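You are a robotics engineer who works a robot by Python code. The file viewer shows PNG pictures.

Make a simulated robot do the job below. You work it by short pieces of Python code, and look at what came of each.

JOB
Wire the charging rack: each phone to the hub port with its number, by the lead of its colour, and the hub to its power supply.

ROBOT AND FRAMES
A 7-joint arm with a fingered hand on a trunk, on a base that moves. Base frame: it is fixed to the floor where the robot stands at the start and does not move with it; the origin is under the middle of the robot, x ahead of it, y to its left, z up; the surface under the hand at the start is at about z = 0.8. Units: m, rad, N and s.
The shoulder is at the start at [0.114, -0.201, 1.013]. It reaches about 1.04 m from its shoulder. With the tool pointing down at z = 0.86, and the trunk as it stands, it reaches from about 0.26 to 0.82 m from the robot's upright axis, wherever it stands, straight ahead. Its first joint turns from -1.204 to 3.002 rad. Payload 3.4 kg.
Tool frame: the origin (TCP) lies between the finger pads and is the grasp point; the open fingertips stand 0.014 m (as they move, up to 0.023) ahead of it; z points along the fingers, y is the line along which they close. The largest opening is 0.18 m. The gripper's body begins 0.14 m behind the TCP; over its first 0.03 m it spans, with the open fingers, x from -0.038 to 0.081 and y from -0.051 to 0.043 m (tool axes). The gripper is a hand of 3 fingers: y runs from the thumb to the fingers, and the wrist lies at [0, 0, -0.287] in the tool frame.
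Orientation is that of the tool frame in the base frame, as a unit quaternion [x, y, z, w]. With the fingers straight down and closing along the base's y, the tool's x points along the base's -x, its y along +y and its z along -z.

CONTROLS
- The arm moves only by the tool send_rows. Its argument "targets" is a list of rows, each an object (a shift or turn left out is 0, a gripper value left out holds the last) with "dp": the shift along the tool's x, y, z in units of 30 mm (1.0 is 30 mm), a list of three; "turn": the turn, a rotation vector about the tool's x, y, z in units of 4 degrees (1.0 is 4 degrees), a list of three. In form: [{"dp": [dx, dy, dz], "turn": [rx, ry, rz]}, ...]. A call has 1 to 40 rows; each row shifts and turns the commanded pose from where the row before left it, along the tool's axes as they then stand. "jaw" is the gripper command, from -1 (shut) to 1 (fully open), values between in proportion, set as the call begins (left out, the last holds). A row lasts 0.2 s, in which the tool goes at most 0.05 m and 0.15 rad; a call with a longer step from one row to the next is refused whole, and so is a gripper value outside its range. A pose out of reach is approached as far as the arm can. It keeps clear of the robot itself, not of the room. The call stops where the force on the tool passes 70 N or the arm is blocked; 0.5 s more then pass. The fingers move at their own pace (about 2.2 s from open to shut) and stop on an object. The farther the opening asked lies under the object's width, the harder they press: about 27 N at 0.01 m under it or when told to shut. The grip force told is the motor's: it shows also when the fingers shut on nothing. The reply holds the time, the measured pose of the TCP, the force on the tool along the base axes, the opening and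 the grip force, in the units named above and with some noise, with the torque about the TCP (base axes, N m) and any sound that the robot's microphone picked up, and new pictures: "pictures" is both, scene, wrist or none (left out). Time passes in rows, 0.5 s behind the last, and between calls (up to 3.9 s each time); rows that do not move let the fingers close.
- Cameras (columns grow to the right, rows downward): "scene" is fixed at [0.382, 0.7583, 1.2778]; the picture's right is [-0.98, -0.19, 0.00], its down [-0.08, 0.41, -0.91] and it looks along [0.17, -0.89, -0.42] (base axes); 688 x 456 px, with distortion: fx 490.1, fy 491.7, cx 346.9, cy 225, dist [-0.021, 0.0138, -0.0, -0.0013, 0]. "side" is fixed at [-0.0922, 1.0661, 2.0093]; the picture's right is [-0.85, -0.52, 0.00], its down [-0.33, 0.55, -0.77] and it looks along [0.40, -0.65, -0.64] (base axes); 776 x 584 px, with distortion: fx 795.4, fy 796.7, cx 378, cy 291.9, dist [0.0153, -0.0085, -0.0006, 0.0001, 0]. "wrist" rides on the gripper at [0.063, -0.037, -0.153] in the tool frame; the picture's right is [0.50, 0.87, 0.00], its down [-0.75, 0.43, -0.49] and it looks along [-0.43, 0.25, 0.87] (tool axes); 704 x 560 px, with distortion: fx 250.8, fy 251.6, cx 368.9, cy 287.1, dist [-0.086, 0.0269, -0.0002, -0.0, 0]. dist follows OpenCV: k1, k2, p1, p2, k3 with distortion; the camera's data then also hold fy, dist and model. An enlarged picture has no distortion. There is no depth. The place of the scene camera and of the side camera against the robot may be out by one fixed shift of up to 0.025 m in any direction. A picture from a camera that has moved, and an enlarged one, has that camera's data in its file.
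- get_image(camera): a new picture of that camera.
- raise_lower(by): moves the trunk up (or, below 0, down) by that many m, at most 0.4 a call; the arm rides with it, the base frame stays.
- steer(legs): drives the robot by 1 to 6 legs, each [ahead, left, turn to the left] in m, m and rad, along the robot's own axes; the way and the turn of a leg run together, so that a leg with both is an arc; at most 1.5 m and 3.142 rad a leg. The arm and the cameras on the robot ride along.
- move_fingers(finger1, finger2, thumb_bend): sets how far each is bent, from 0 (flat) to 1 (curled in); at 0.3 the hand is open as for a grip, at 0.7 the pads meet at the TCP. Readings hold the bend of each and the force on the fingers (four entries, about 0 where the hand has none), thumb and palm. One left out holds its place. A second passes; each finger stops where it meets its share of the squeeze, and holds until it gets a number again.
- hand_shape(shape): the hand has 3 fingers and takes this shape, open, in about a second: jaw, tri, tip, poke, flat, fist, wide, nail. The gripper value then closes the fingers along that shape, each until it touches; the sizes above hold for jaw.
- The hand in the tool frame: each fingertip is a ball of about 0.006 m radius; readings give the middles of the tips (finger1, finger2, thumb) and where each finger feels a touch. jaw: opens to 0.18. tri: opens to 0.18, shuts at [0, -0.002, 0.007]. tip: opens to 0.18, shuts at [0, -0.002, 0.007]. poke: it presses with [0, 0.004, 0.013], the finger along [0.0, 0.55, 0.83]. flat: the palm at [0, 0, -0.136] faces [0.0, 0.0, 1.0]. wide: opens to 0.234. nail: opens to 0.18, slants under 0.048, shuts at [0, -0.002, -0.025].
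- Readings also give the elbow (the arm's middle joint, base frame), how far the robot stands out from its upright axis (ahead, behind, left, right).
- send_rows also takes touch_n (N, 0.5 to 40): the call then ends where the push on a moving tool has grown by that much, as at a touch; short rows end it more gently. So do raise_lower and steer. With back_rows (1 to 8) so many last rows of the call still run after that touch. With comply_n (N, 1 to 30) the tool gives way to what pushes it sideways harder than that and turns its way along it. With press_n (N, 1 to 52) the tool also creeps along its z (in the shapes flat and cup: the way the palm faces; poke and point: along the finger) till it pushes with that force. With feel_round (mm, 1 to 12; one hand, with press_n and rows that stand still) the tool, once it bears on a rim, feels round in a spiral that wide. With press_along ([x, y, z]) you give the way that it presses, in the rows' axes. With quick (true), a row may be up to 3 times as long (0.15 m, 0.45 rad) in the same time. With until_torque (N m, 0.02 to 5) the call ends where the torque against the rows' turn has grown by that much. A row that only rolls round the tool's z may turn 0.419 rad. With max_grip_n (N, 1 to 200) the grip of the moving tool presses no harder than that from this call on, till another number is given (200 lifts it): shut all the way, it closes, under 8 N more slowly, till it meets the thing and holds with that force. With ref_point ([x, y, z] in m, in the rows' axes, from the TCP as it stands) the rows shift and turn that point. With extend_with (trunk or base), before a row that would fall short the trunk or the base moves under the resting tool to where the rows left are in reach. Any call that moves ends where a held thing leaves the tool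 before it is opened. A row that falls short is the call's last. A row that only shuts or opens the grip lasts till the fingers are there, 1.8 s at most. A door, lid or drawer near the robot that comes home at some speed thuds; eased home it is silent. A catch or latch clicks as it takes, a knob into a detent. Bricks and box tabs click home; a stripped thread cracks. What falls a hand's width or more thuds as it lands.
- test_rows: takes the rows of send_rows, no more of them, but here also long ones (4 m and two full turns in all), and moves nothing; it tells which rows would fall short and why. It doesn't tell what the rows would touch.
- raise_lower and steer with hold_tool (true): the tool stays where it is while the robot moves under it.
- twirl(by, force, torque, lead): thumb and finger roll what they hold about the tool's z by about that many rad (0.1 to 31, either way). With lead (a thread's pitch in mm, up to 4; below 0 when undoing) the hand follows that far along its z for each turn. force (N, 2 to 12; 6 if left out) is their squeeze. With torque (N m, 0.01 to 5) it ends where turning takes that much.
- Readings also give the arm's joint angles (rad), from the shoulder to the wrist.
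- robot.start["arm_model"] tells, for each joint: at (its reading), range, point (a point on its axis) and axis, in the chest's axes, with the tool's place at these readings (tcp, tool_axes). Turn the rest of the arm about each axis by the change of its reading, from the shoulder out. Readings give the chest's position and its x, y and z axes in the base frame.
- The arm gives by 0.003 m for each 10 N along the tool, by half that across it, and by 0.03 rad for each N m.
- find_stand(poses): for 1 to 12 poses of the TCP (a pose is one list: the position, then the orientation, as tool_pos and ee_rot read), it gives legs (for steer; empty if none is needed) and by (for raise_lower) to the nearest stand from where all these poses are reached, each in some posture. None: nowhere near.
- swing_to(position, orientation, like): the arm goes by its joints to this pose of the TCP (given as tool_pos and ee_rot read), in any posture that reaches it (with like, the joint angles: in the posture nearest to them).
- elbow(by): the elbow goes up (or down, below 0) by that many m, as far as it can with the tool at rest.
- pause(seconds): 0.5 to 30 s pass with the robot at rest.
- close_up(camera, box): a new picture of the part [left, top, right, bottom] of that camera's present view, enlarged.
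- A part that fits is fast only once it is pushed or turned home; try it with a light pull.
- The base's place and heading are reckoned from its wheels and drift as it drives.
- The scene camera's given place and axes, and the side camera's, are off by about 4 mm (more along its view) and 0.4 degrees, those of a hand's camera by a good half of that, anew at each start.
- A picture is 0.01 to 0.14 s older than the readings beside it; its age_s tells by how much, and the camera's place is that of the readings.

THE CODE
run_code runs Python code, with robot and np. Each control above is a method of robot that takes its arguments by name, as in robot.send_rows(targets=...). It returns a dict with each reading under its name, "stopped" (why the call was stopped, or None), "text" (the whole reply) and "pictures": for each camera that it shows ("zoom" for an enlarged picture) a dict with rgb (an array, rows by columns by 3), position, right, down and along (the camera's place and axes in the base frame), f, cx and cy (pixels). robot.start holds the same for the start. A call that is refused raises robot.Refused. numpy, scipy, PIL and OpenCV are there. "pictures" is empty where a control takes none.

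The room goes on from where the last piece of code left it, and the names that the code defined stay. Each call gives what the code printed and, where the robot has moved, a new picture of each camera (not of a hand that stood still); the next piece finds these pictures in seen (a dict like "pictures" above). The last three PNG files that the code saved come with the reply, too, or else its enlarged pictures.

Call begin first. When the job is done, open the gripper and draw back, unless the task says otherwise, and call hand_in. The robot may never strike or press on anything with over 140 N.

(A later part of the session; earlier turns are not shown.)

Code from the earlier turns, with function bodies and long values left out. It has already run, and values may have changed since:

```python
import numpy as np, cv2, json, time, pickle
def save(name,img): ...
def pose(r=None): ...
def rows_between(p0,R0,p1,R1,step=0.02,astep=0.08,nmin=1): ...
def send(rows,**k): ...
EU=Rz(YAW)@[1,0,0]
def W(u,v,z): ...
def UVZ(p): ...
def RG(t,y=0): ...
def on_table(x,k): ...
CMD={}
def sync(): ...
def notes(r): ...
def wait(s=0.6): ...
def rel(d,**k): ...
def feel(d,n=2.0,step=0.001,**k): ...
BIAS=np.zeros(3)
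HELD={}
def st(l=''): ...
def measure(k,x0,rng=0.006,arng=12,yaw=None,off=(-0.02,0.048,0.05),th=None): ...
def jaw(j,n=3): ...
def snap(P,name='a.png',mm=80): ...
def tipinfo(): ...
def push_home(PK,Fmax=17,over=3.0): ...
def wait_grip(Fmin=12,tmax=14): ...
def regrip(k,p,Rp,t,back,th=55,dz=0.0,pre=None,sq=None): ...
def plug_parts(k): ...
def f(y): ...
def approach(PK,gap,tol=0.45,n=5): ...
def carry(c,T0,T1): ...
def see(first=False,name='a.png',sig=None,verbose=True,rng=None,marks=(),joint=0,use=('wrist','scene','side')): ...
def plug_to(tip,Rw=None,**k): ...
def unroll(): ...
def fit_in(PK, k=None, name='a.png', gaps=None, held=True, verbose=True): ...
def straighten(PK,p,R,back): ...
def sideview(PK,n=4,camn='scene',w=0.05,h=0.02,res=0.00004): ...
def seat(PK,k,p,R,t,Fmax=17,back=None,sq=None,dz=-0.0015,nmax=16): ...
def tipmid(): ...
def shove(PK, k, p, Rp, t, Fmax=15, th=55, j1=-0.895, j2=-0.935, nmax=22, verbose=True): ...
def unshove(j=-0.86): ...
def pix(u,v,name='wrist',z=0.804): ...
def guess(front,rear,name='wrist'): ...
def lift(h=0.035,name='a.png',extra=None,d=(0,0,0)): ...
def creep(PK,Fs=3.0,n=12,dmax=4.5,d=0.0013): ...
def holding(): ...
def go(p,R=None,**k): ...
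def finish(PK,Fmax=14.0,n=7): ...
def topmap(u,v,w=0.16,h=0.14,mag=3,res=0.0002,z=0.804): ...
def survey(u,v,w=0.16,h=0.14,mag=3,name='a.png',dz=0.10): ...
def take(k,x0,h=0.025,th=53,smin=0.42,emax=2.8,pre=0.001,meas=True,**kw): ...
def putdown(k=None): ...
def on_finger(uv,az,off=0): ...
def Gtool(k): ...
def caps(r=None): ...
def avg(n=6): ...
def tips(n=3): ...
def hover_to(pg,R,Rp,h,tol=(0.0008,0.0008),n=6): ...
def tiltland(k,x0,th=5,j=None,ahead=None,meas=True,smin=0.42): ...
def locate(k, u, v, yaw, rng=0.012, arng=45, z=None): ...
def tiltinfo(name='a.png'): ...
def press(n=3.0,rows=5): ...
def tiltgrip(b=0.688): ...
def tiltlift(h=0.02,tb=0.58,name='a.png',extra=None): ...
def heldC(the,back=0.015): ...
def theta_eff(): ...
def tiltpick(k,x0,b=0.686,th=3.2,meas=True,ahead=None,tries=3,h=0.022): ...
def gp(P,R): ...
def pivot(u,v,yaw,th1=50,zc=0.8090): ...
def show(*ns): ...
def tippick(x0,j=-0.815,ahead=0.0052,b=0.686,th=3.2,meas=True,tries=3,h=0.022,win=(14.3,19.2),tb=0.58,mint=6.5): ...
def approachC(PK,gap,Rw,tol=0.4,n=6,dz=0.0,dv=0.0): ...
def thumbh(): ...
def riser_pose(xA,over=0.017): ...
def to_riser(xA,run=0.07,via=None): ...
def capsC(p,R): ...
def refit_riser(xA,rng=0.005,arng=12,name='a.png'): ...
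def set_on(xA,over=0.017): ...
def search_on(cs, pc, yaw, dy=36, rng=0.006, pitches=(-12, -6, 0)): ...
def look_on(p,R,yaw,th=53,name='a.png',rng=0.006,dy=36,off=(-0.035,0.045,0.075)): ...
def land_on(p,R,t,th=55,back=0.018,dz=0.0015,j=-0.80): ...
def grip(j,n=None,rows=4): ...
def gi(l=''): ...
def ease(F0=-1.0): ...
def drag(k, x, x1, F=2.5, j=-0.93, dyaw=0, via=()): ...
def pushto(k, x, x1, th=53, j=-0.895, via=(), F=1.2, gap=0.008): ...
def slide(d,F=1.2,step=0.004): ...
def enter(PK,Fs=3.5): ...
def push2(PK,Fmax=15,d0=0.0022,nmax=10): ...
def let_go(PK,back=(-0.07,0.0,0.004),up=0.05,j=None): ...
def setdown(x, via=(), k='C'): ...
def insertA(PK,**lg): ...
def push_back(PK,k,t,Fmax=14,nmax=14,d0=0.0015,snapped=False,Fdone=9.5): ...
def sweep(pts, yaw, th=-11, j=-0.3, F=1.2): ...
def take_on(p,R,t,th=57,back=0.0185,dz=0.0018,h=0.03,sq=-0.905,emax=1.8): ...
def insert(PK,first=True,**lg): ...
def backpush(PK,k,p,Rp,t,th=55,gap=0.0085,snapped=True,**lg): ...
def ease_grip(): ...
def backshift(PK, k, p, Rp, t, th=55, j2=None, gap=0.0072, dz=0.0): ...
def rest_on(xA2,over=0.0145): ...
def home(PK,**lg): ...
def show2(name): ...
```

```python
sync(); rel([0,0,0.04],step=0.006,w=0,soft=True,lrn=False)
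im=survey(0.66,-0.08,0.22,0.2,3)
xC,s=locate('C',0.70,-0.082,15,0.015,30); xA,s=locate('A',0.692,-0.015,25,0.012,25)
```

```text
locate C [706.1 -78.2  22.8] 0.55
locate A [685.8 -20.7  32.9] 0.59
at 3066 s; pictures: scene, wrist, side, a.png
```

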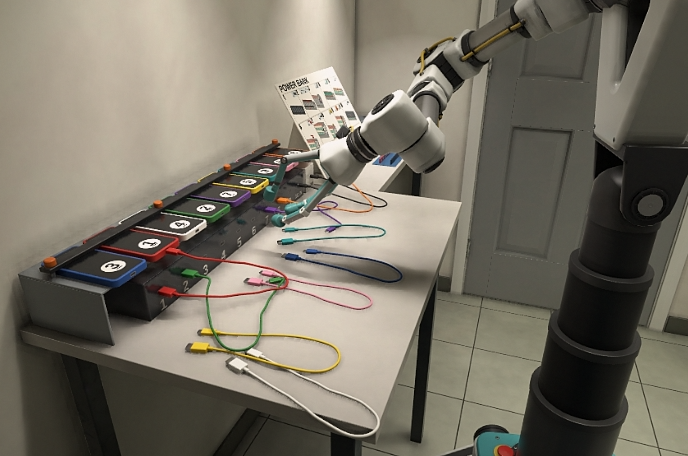

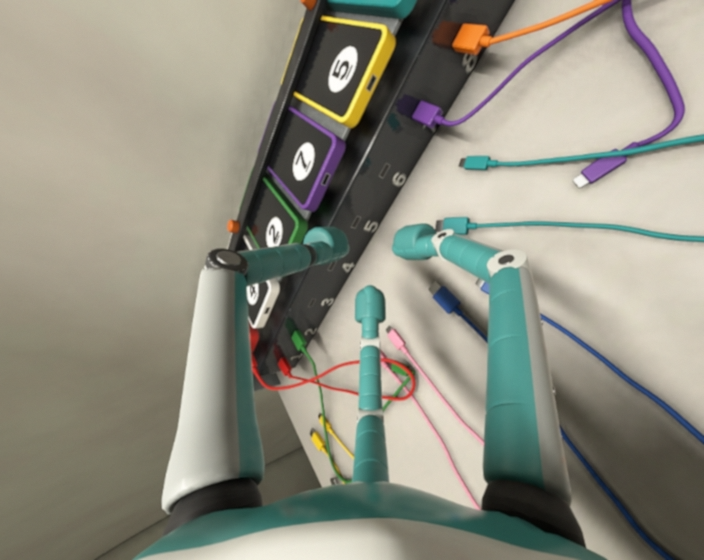

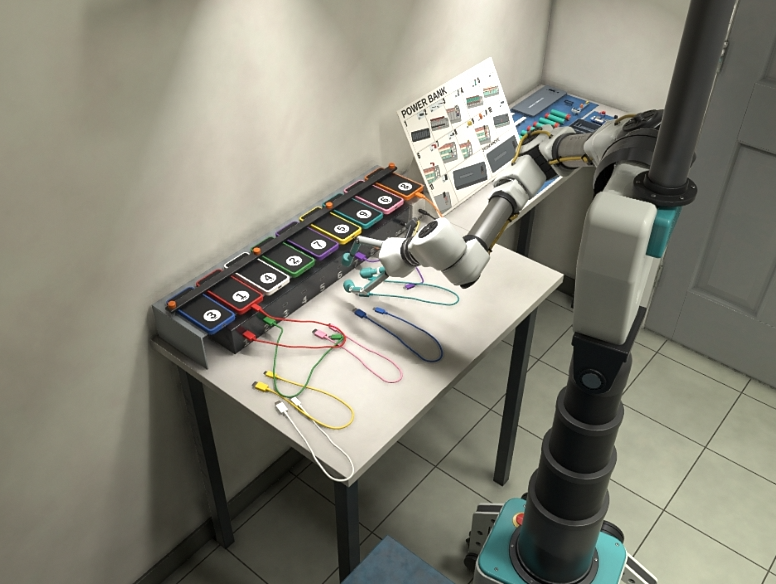

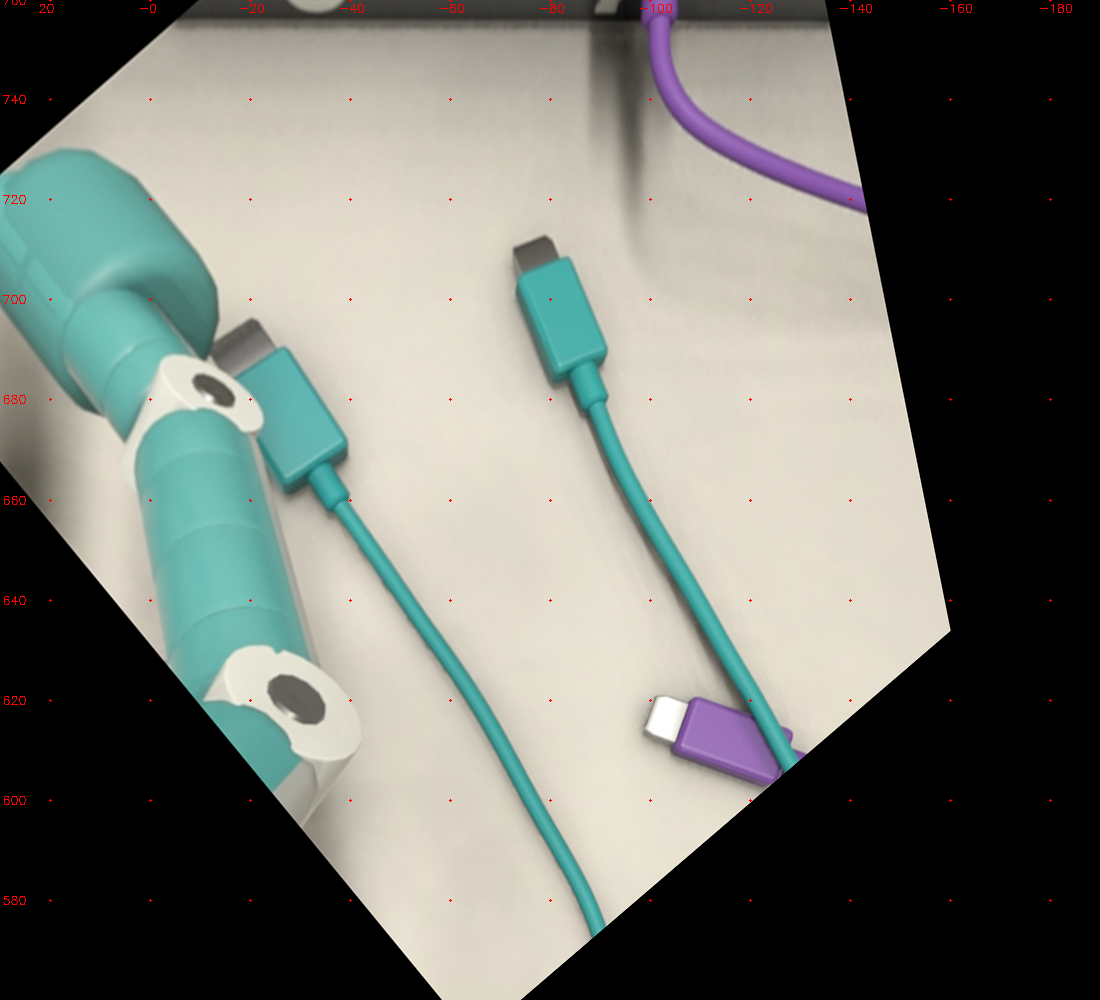

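```python
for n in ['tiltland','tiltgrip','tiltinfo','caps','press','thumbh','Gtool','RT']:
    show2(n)
pt,Rt=pose()
for c in caps():
    print([np.round(Rt.T@(np.array(x)-pt)*1000,1).tolist() if np.ndim(x) else x for x in c])
save('w.png',np.zeros((20,20,3),np.uint8))
```

```text
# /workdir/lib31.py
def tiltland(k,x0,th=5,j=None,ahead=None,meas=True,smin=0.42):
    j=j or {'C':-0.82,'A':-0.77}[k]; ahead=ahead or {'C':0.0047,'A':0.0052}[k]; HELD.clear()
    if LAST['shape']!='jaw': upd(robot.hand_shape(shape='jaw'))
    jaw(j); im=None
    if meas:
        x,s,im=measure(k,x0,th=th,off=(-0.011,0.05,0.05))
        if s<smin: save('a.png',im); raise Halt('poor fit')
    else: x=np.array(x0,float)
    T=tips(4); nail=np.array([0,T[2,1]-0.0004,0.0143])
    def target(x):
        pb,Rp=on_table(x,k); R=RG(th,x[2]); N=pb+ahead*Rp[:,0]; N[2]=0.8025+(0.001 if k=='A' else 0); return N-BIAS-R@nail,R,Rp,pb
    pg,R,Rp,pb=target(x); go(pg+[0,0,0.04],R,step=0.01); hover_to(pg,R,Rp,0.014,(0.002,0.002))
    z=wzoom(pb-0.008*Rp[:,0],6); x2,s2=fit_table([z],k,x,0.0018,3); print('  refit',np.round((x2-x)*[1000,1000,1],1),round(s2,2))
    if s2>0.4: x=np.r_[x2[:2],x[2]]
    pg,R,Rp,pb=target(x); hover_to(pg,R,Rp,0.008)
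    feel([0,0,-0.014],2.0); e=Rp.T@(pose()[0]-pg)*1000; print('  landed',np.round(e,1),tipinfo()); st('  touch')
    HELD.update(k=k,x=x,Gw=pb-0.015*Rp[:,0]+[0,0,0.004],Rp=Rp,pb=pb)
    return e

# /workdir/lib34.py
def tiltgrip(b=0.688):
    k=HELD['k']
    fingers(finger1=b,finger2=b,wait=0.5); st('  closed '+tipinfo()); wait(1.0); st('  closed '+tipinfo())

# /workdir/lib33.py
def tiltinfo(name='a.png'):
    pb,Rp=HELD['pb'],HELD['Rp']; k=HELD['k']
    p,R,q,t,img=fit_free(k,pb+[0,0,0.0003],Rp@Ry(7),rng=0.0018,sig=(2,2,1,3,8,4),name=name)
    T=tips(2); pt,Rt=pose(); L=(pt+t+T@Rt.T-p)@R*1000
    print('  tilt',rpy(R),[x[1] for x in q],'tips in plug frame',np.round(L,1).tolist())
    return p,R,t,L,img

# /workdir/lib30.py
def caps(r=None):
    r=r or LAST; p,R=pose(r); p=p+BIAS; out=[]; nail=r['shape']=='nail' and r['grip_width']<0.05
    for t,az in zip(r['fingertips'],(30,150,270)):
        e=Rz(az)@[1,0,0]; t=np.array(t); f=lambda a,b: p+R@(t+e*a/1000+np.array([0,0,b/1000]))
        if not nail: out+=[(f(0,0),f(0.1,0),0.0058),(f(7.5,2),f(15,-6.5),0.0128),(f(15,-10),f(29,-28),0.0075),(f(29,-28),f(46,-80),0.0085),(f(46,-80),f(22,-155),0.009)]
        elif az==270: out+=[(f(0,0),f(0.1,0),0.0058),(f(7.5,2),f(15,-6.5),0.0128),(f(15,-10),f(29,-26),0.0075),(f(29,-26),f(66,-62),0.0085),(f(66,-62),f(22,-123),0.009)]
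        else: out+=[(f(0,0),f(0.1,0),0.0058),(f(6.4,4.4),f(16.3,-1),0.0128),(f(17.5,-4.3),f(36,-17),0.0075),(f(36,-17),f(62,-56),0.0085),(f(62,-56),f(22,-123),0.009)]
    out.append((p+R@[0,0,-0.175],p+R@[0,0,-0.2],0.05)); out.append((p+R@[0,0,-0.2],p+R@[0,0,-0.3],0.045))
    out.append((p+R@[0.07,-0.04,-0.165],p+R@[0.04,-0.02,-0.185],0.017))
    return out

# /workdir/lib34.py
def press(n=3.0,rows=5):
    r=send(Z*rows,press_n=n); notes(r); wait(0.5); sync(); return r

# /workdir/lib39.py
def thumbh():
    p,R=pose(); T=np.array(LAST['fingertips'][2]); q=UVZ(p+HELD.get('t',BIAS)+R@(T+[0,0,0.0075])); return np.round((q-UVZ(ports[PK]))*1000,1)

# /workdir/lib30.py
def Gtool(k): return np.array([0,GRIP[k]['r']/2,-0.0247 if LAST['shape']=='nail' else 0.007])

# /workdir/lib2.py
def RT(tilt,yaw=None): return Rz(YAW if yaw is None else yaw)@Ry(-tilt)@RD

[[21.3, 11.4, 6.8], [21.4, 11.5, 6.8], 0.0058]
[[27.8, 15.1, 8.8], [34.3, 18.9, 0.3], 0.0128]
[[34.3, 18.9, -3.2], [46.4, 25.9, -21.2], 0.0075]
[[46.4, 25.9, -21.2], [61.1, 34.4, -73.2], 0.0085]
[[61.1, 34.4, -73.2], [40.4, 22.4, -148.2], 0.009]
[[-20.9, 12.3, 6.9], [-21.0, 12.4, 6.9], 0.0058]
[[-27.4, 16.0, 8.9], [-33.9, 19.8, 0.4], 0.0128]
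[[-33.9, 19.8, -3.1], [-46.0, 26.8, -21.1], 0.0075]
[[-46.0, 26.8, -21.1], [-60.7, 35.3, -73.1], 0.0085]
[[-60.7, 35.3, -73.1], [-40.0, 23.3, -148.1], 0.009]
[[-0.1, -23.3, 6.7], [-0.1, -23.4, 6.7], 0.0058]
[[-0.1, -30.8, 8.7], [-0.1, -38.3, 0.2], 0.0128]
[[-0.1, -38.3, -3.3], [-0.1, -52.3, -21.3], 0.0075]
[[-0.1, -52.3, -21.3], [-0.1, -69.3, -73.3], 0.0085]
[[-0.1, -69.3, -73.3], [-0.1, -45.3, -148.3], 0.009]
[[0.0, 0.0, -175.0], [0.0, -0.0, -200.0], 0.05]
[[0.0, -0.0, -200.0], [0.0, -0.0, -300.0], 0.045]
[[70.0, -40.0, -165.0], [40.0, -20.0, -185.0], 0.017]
at 3066 s; pictures: w.png
```

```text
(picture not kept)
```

```python
src='''
def pullto(k,x,x1,th=53,j0=-0.83,j=-0.895,F=1.2,gap=0.009,via=()):
    # straddle the nose of a plug on the table and draw it back by its shoulders
    HELD.clear(); jaw(j0); G=np.array([0,0.0055,0.007])
    def tg(x,g):
        p,Rp=on_table(np.array(x,float),k); c=p+g*Rp[:,0]; c[2]=0.807; R=RG(th,x[2]); return c-BIAS-R@G,R,Rp
    pg,R,Rp=tg(x,gap); go(pg+[0,0,0.04]-0.02*EU,R,step=0.012,w=0); go(pg+[0,0,0.012]-0.012*EU,R,step=0.006,w=0,touch_n=3); hover_to(pg,R,Rp,0.011,(0.0015,0.001))
    feel([0,0,-0.015],1.5); e=Rp.T@(pose()[0]-pg)*1000; print('  astride',np.round(e,1),tipinfo()); jaw(j,3)
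    rows=[]; pa,Ra=CMD['p'].copy(),CMD['R']
    for y in list(via)+[x1]:
        pg,R,Rp=tg(y,0.004); pg[2]=pa[2]; rows=rows+rows_between(pa,Ra,pg,R,0.003,0.04); pa,Ra=pg,R
    r=send(rows,press_n=F,press_along=(CMD['R'].T@[0,0,-1.]).tolist()); notes(r); wait(0.5); sync(); st('  pulled '+tipinfo())
    jaw(j0+0.02,3); rel([0,0,0.012],step=0.004,w=0,soft=True,lrn=False); rel([0,0,0.03]-0.01*EU,w=0,soft=True)
'''
open('/workdir/lib46.py','w').write(src); exec(src)
x,s,im=measure('C',xC,th=53)
pullto('C',x,[0.676,-0.088,20])
im=survey(0.66,-0.08,0.22,0.2,3)
xC,s=locate('C',0.68,-0.086,20,0.018,30)
```

```text
fit C [705.6 -78.6  20.7] 0.51
  astride [ 0.4 -1.2  1.7] x [ 12.2 -12.7] h [7.3 7.5]
  pulled x [  9.3 -10.8] h [7.5 7. ] p [678.5 -87.7 815.6] F [1.  0.1 2.4] b [0.68, 0.68, 0.68] ff [1.1, 1.5, 0.0] touch [[7.6, 8.9, 13.8], [-15.0, 13.0, 7.9], None]
locate C [681.4 -89.   32.4] 0.53
at 3090 s; pictures: scene, wrist, side, a.png
```

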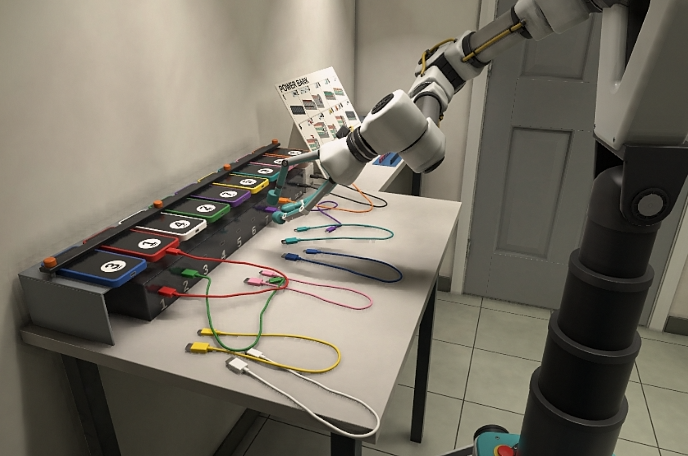

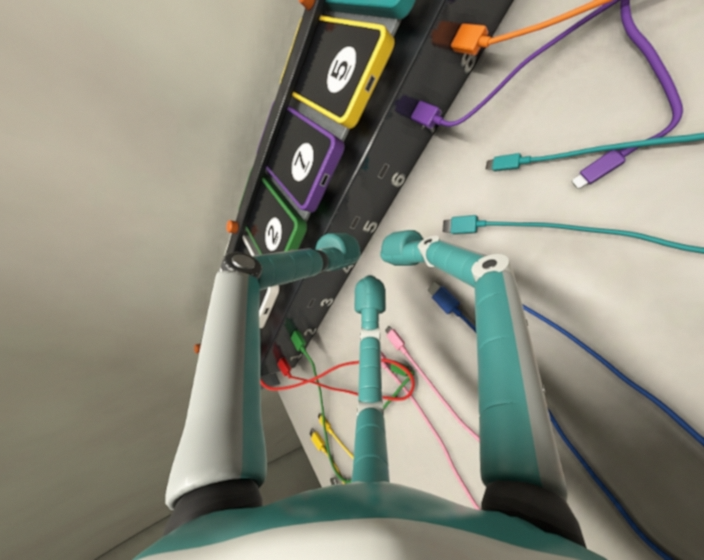

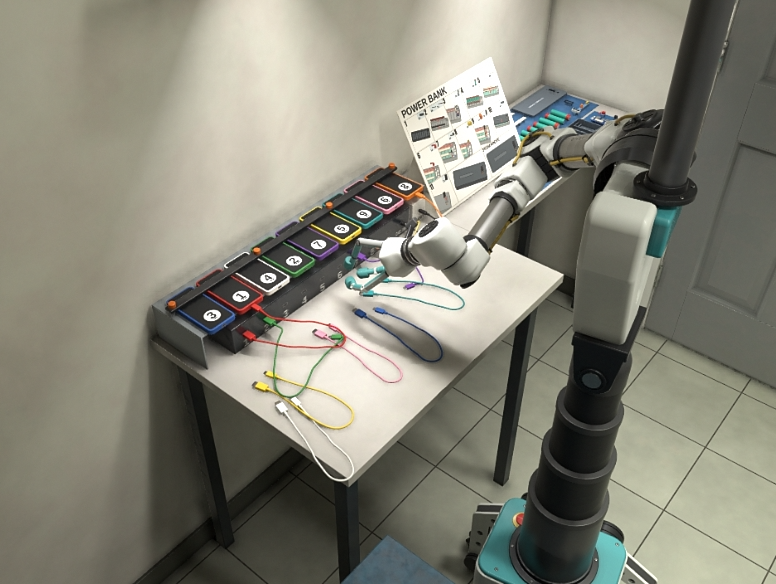

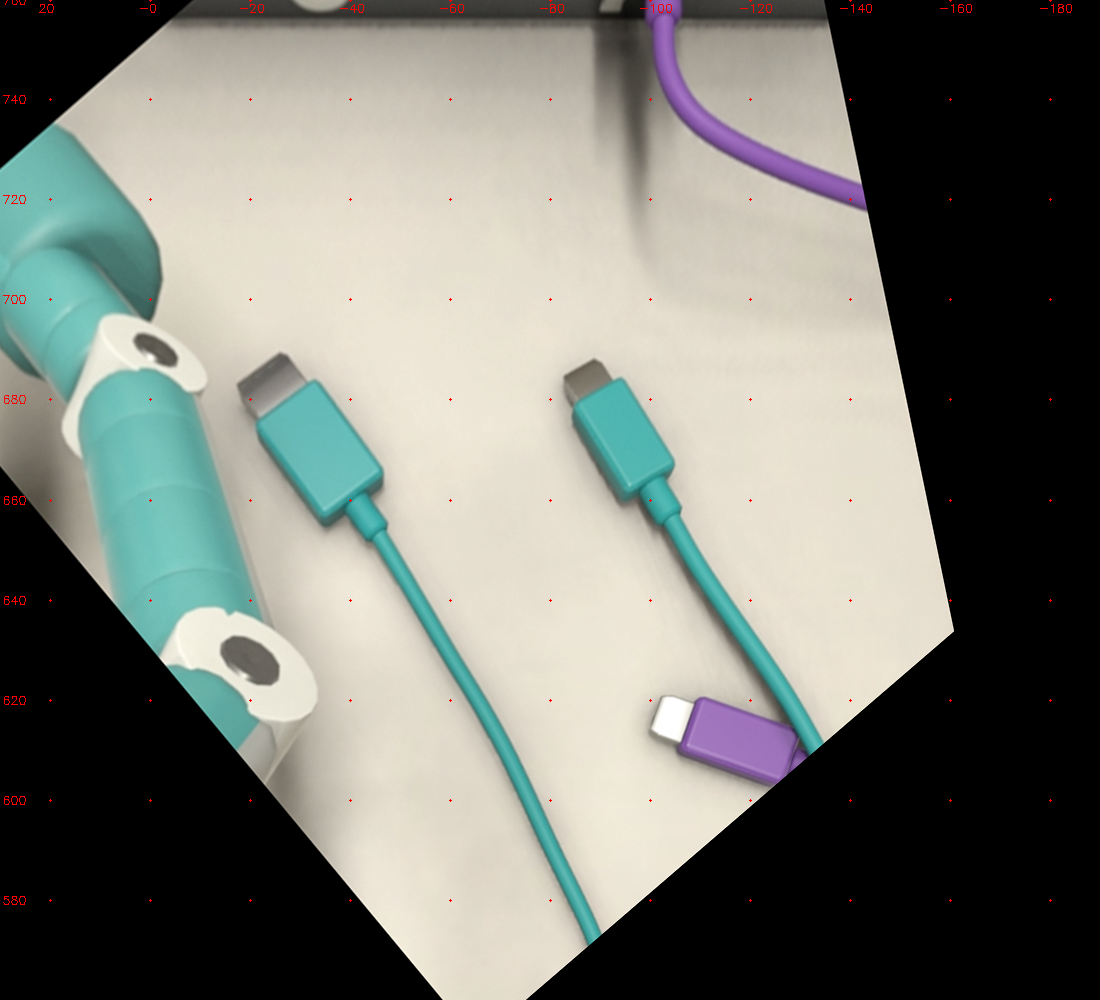

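```python
xA,s=locate('A',0.679,-0.026,33,0.008,15)
PK='teal'
out=tippick(xC)
```

```text
locate A [678.8 -26.9  36.3] 0.56
fit C [679.9 -88.9  29.5] 0.46
  refit [ 0.8 -0.5 -1.8] 0.44
  landed [-0.5  0.5  1.4] x [ 13.2 -13.1] h [ 9.3 10.4]
  touch p [670.5 -94.6 817.3] F [0.3 0.3 1.1] b [0.66, 0.66, 0.66] ff [0.0, 0.0, 1.4] touch [None, None, [-0.2, -14.4, 13.5]]
  pressed x [ 13.2 -13.1] h [7.1 8.2] p [669.9 -94.  815.1] F [1.5 0.5 2.4] b [0.66, 0.66, 0.67] ff [0.0, 0.0, 3.0] touch [None, None, [0.1, -13.7, 12.4]]
  tilt [ 1.9  9.8 29.6] [0.43, 0.31, 0.33] tips in plug frame [[-20.6, -13.0, 3.7], [-20.7, 13.3, 4.0], [1.0, 0.3, 8.8]]
  refit [-1.3 -0.9 -2.9] 0.46
  landed [ 0.3  0.2 -0.9] x [ 13.4 -13.1] h [7.2 8.2]
  touch p [670.8 -94.9 815. ] F [ 0.2 -0.2  0.2] b [0.66, 0.66, 0.66] ff [0.0, 0.1, 1.1] touch [None, None, [-0.3, -12.4, 12.3]]
  pressed x [ 11.7 -10.7] h [9.5 9.8] p [671.  -95.1 815.1] F [ 0.  -0.4  3.6] b [0.68, 0.68, 0.66] ff [2.9, 2.5, 3.7] touch [[6.1, 4.5, 7.1], [-5.8, 5.1, 5.4], [-0.2, -8.2, 8.9]]
  tilt [ 0.6 14.7 29.2] [0.3, 0.32, 0.3] tips in plug frame [[-15.6, -10.1, 0.8], [-16.6, 12.9, 1.5], [1.1, 1.2, 7.9]]
  closed x [ 10.5 -12.2] h [8.3 8.3] p [670.4 -96.1 816.1] F [ 0.1 -1.2  4.8] b [0.67, 0.67, 0.65] ff [1.3, 4.9, 0.4] touch [[6.8, 5.4, 8.3], [-9.1, 8.5, 13.3], [0.7, -12.6, 12.0]]
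  closed x [  5.9 -13.3] h [7.  8.1] p [672.8 -95.7 816.2] F [ 1.2 -0.4  4.6] b [0.69, 0.66, 0.65] ff [7.1, 4.8, 0.0] touch [[1.8, 8.0, 11.4], [-10.5, 3.9, 8.8], None]
  up x [  5.8 -11.6] h [18.1 13.2] p [670.6 -94.1 820.1] F [-0.5 -0.   0.1] b [0.72, 0.67, 0.65] ff [0.0, 0.0, 0.0] touch []
Traceback (most recent call last):
  File "code245", line 3, in <module>
    out=tippick(xC)
Halt: not holding
at 3139 s; pictures: scene, wrist, side, a.png
```

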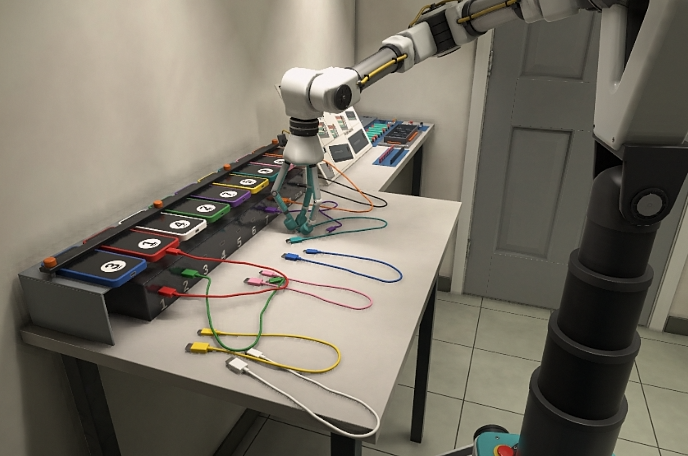

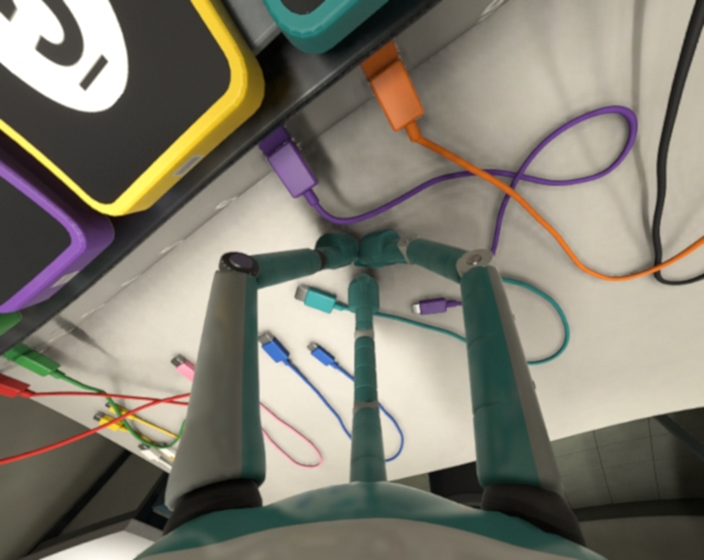

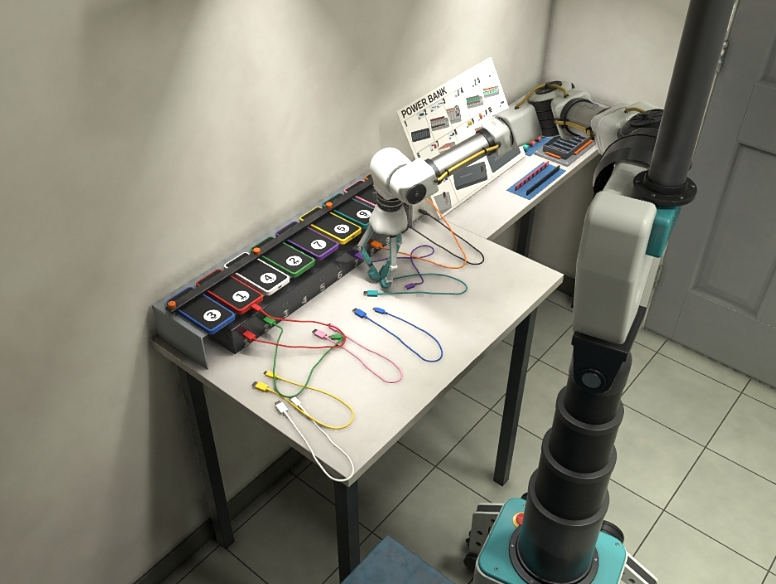

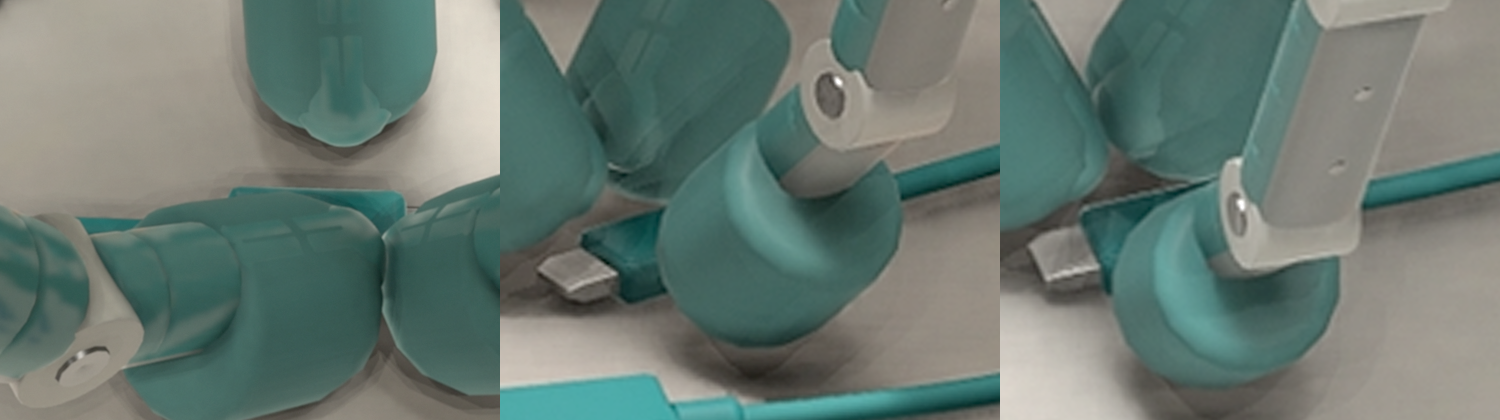

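```python
HELD.clear(); sync(); rel([0,0,0.012],step=0.003,w=0,soft=True,lrn=False); jaw(-0.7); jaw(-0.815)
x,s,im=measure('C',[0.680,-0.089,28],th=3.2,off=(-0.011,0.05,0.05)); save('a.png',im); st(); print(tipinfo())
```

```text
fit C [679.2 -83.2  57. ] 0.46
 p [647.9 -47.7 859.7] F [-0.5  0.2  0.1] b [0.66, 0.67, 0.66] ff [0.0, 0.1, 0.1] touch []
x [ 12.7 -12.3] h [51.  52.5]
at 3144 s; pictures: scene, wrist, side, a.png
```

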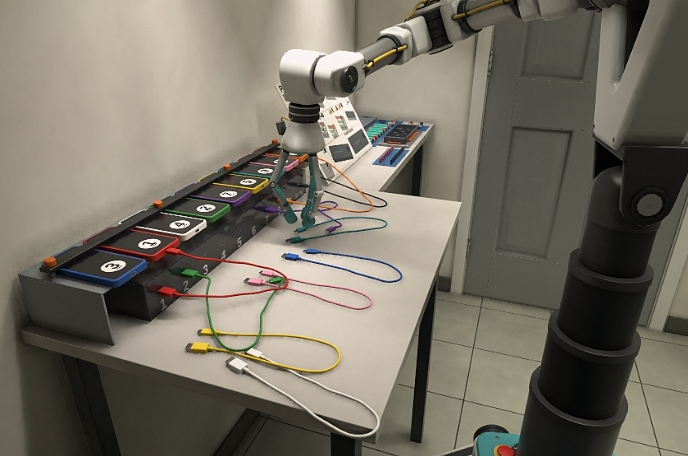

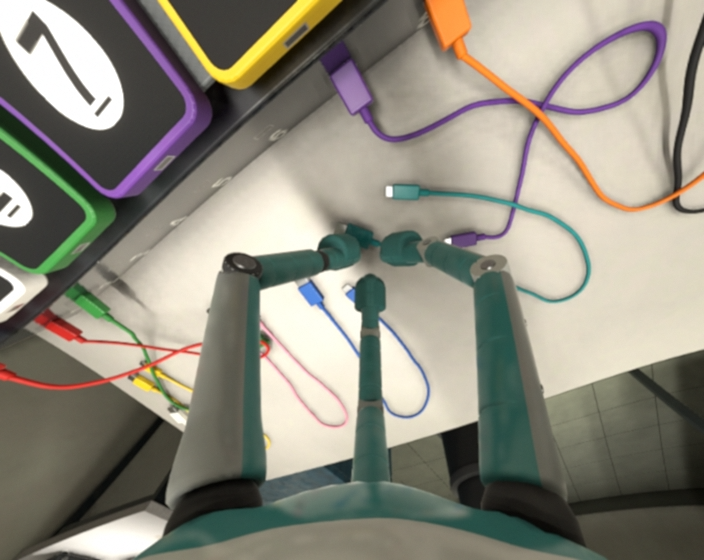

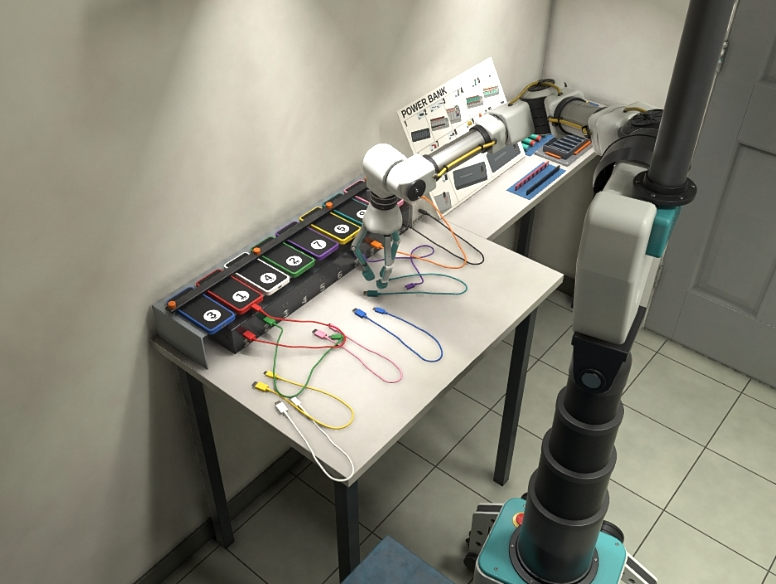

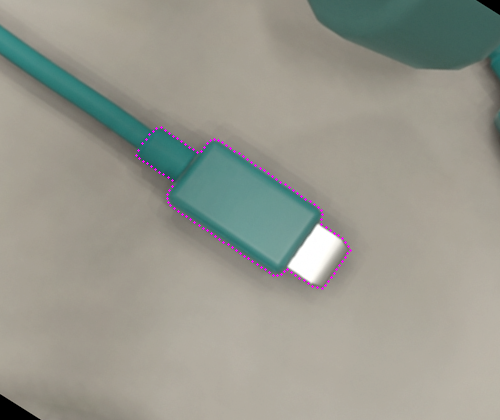

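```python
out=tippick(x)
```

```text
fit C [677.6 -85.5  57.1] 0.43
  refit [ 1.8  1.  -0.6] 0.47
  landed [-1.7  1.1  0.1] x [ 12.7 -13.1] h [7.4 8.8]
  touch p [672.6 -92.7 816.1] F [0.1 0.4 1.3] b [0.66, 0.66, 0.67] ff [0.0, 0.0, 1.7] touch [None, None, [0.0, -11.9, 12.4]]
  pressed x [ 12.1 -12.5] h [9.  8.8] p [673.2 -93.  815.7] F [-0.1  0.5  2.7] b [0.67, 0.66, 0.66] ff [0.0, 0.6, 2.6] touch [None, [-10.2, 9.1, 13.8], [0.0, -11.5, 10.6]]
  tilt [ 2.8 11.1 57.9] [0.42, 0.38, 0.35] tips in plug frame [[-17.9, -12.8, 2.9], [-18.2, 13.8, 1.8], [3.5, 0.0, 9.0]]
  closed x [10.8 -9.7] h [7.8 9.7] p [672.8 -93.1 815.4] F [-0.4  0.6  2.5] b [0.68, 0.68, 0.66] ff [5.2, 5.7, 3.0] touch [[5.6, 5.0, 6.6], [-5.6, 5.2, 5.9], [0.1, -12.3, 9.9]]
  closed x [10.8 -9.7] h [7.7 9.6] p [672.8 -93.1 815.3] F [-0.2  0.2  2.6] b [0.68, 0.68, 0.66] ff [5.2, 5.6, 3.1] touch [[5.3, 5.0, 6.6], [-6.1, 4.9, 5.9], [-0.5, -11.9, 9.2]]
  up x [  9.7 -10.9] h [13.8 11.9] p [673.  -92.2 819.7] F [-0.5 -0.  -0.2] b [0.68, 0.67, 0.66] ff [3.8, 3.5, 0.4] touch [[5.7, 5.7, 7.7], [-6.1, 5.9, 7.3], [-0.4, -11.5, 11.9]]
  up x [ 10.  -10.3] h [28.2 28.7] p [671.6 -93.1 835.8] F [-0.   0.1 -0.3] b [0.68, 0.68, 0.57] ff [4.4, 4.3, 0.0] touch [[6.1, 4.7, 6.9], [-6.4, 4.6, 7.8], None]
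  t [ 0.8  1.9 -0.1] 2 tip [683.04 -76.51 823.57] rpy [ 2.9  6.6 57.3] slip [ 1.  -1.   1.9] [0.42, 0.37, 0.39]
  grip [-16.3   1.3   1.8]
at 3176 s; pictures: scene, wrist, side, a.png
```

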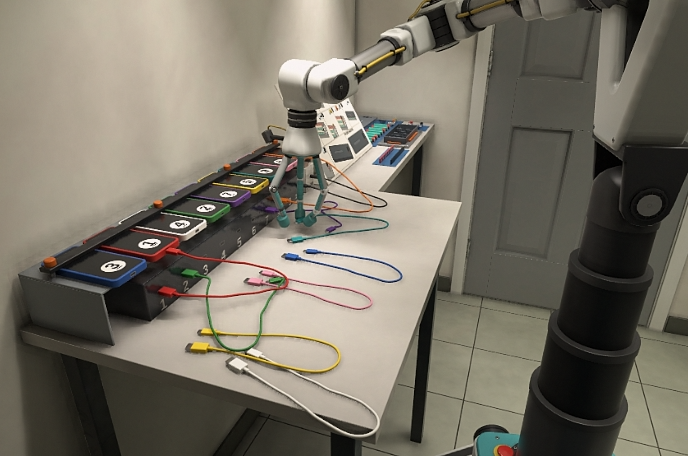

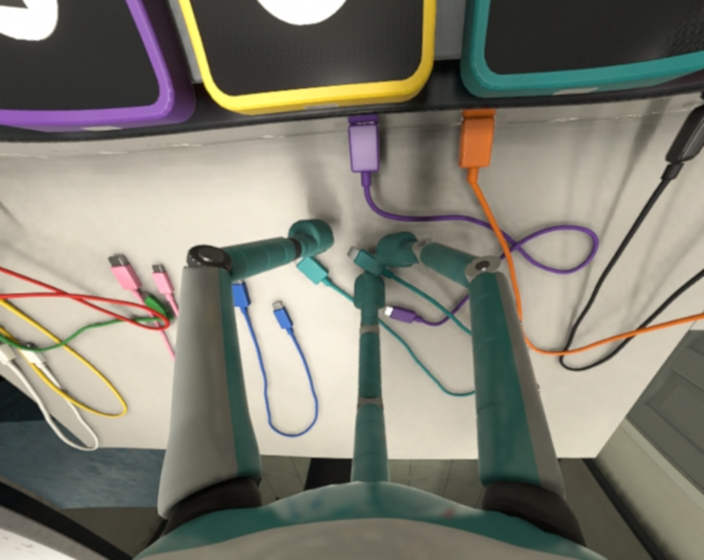

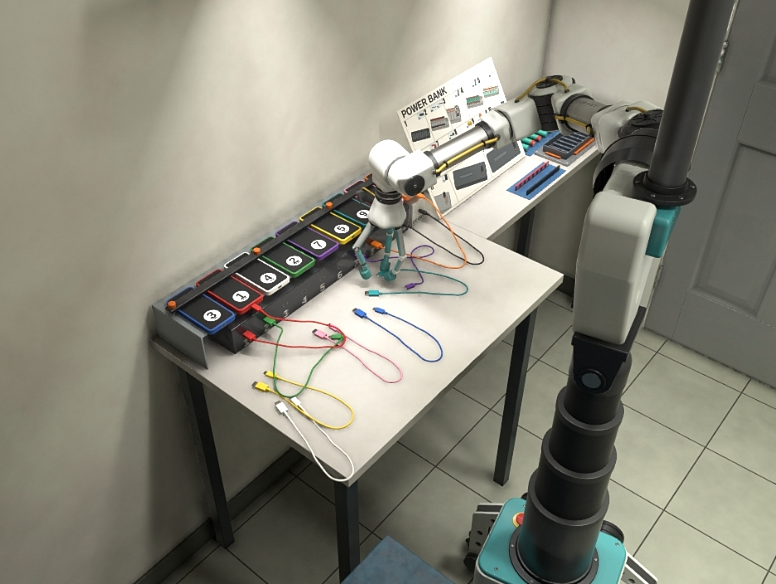

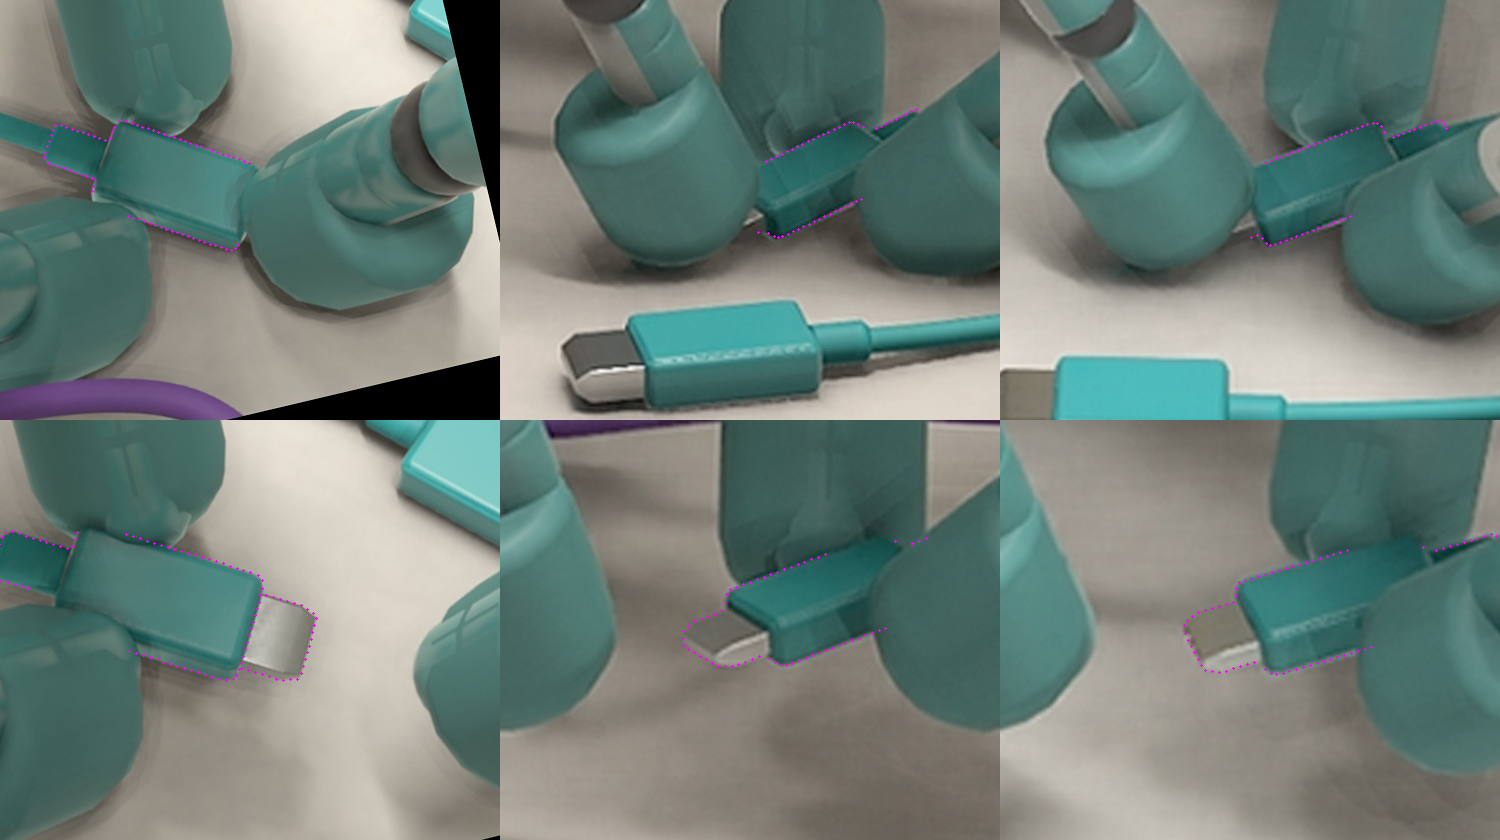

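```python
to_riser(xA,run=0.03)
xA2,s=refit_riser(xA,0.003,6)
```

```text
over x [ 10.  -10.5] h [21.3 19.3] p [663.4 -39.9 828.8] F [0.1 0.4 0. ] b [0.68, 0.68, 0.57] ff [4.3, 4.4, 0.1] touch [[6.0, 4.4, 8.1], [-5.8, 4.2, 7.6], None]
  t [1.6 0.3 1. ] 1 tip [678.75 -28.53 818.69] rpy [-1.2  0.6 38.3] slip [-1.7  2.1 -1.1] [0.34, 0.42, 0.36]
  theta 10.2
  riser [667.  -37.1  44.4] 0.42
at 3183 s; pictures: scene, wrist, side, a.png
```

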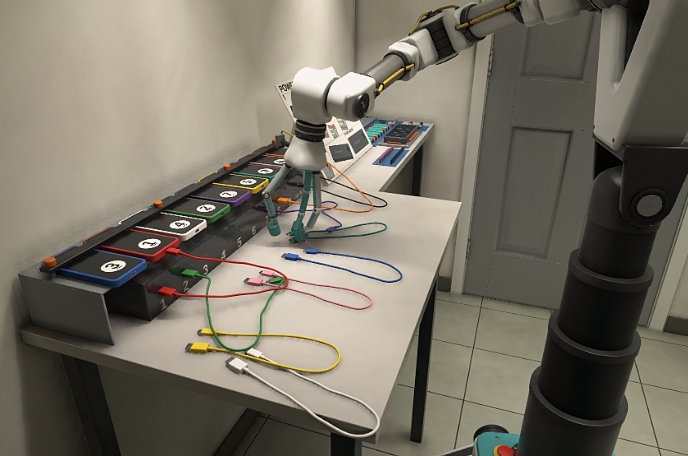

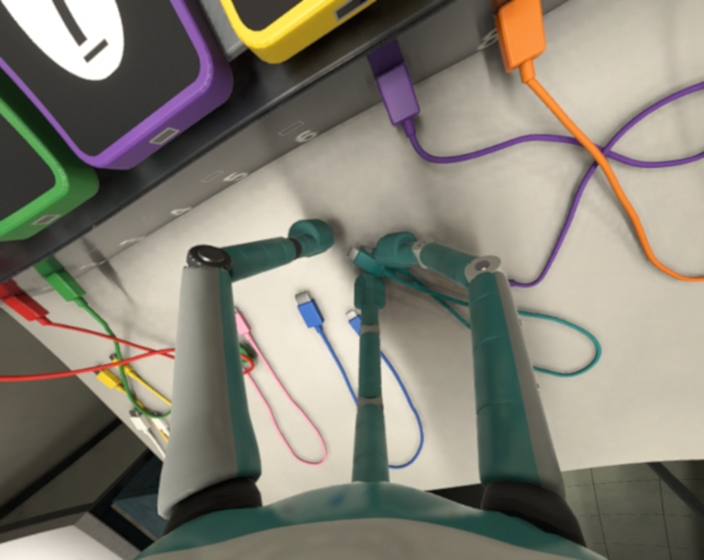

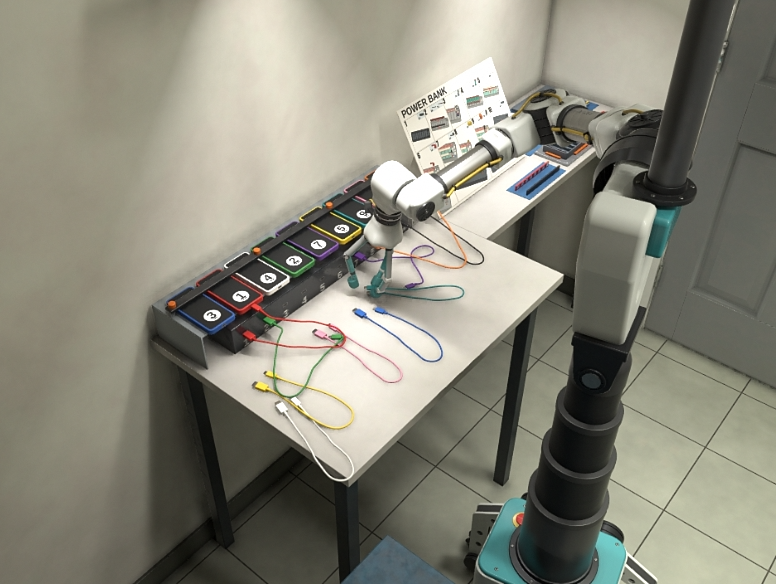

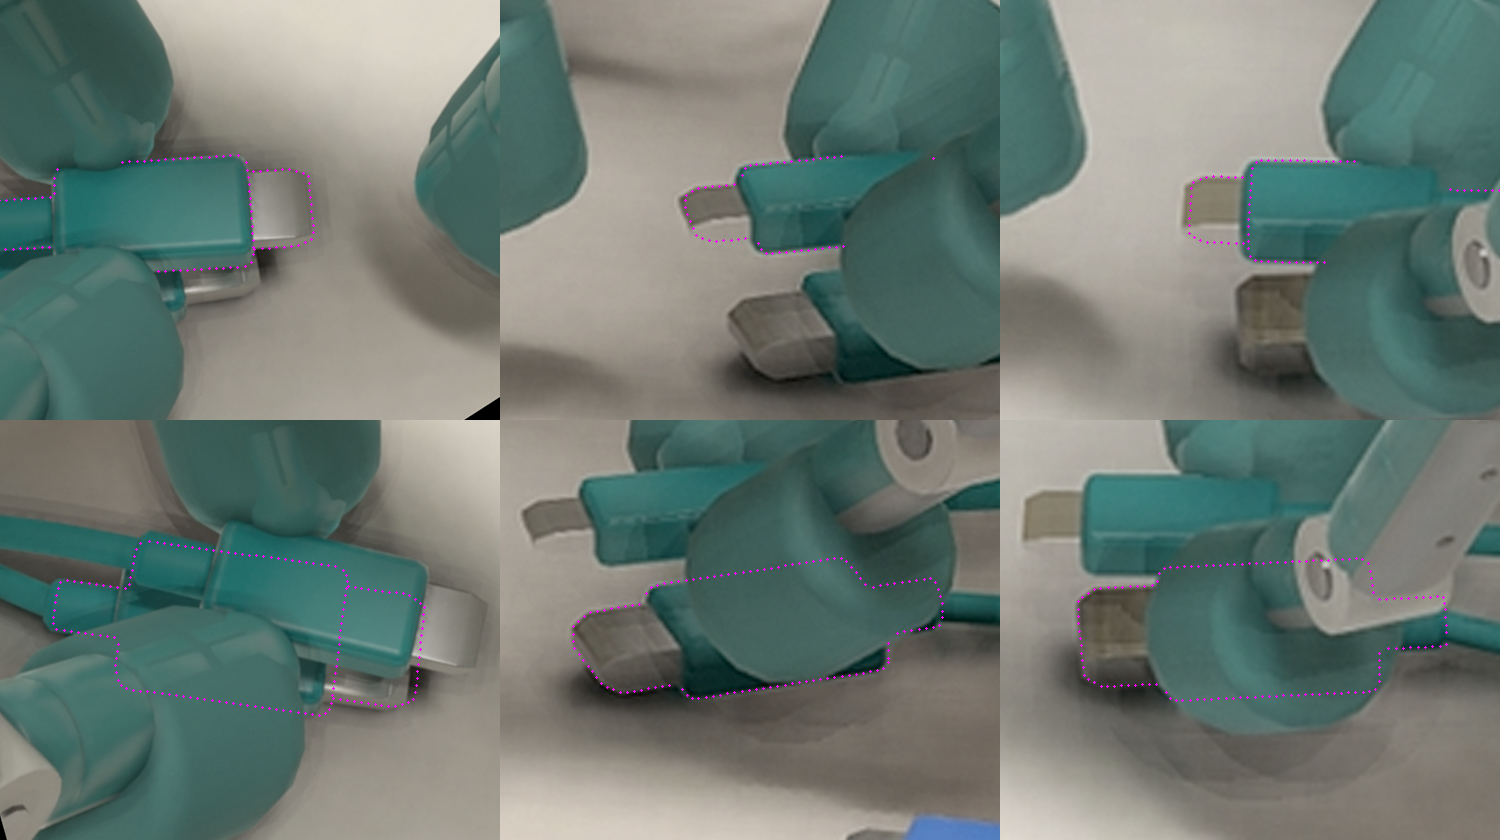

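```python
tip,Rp=riser_pose(xA2,0.0145); plug_to(tip+[0,0,0.010],Rp,step=0.004); see(True,rng=0.0024,sig=(2,2,2,5,8,6))
xA3,s=refit_riser(xA2,0.003,6)
```

```text
t [1.5 1.5 0.3] 3 tip [665.41 -37.78 820.29] rpy [-0.1 -0.5 44.4] slip [ 1.2 -0.7  0.2] [0.41, 0.43, 0.37]
  riser [667.  -37.1  43.5] 0.5
at 3185 s; pictures: scene, wrist, side, a.png
```

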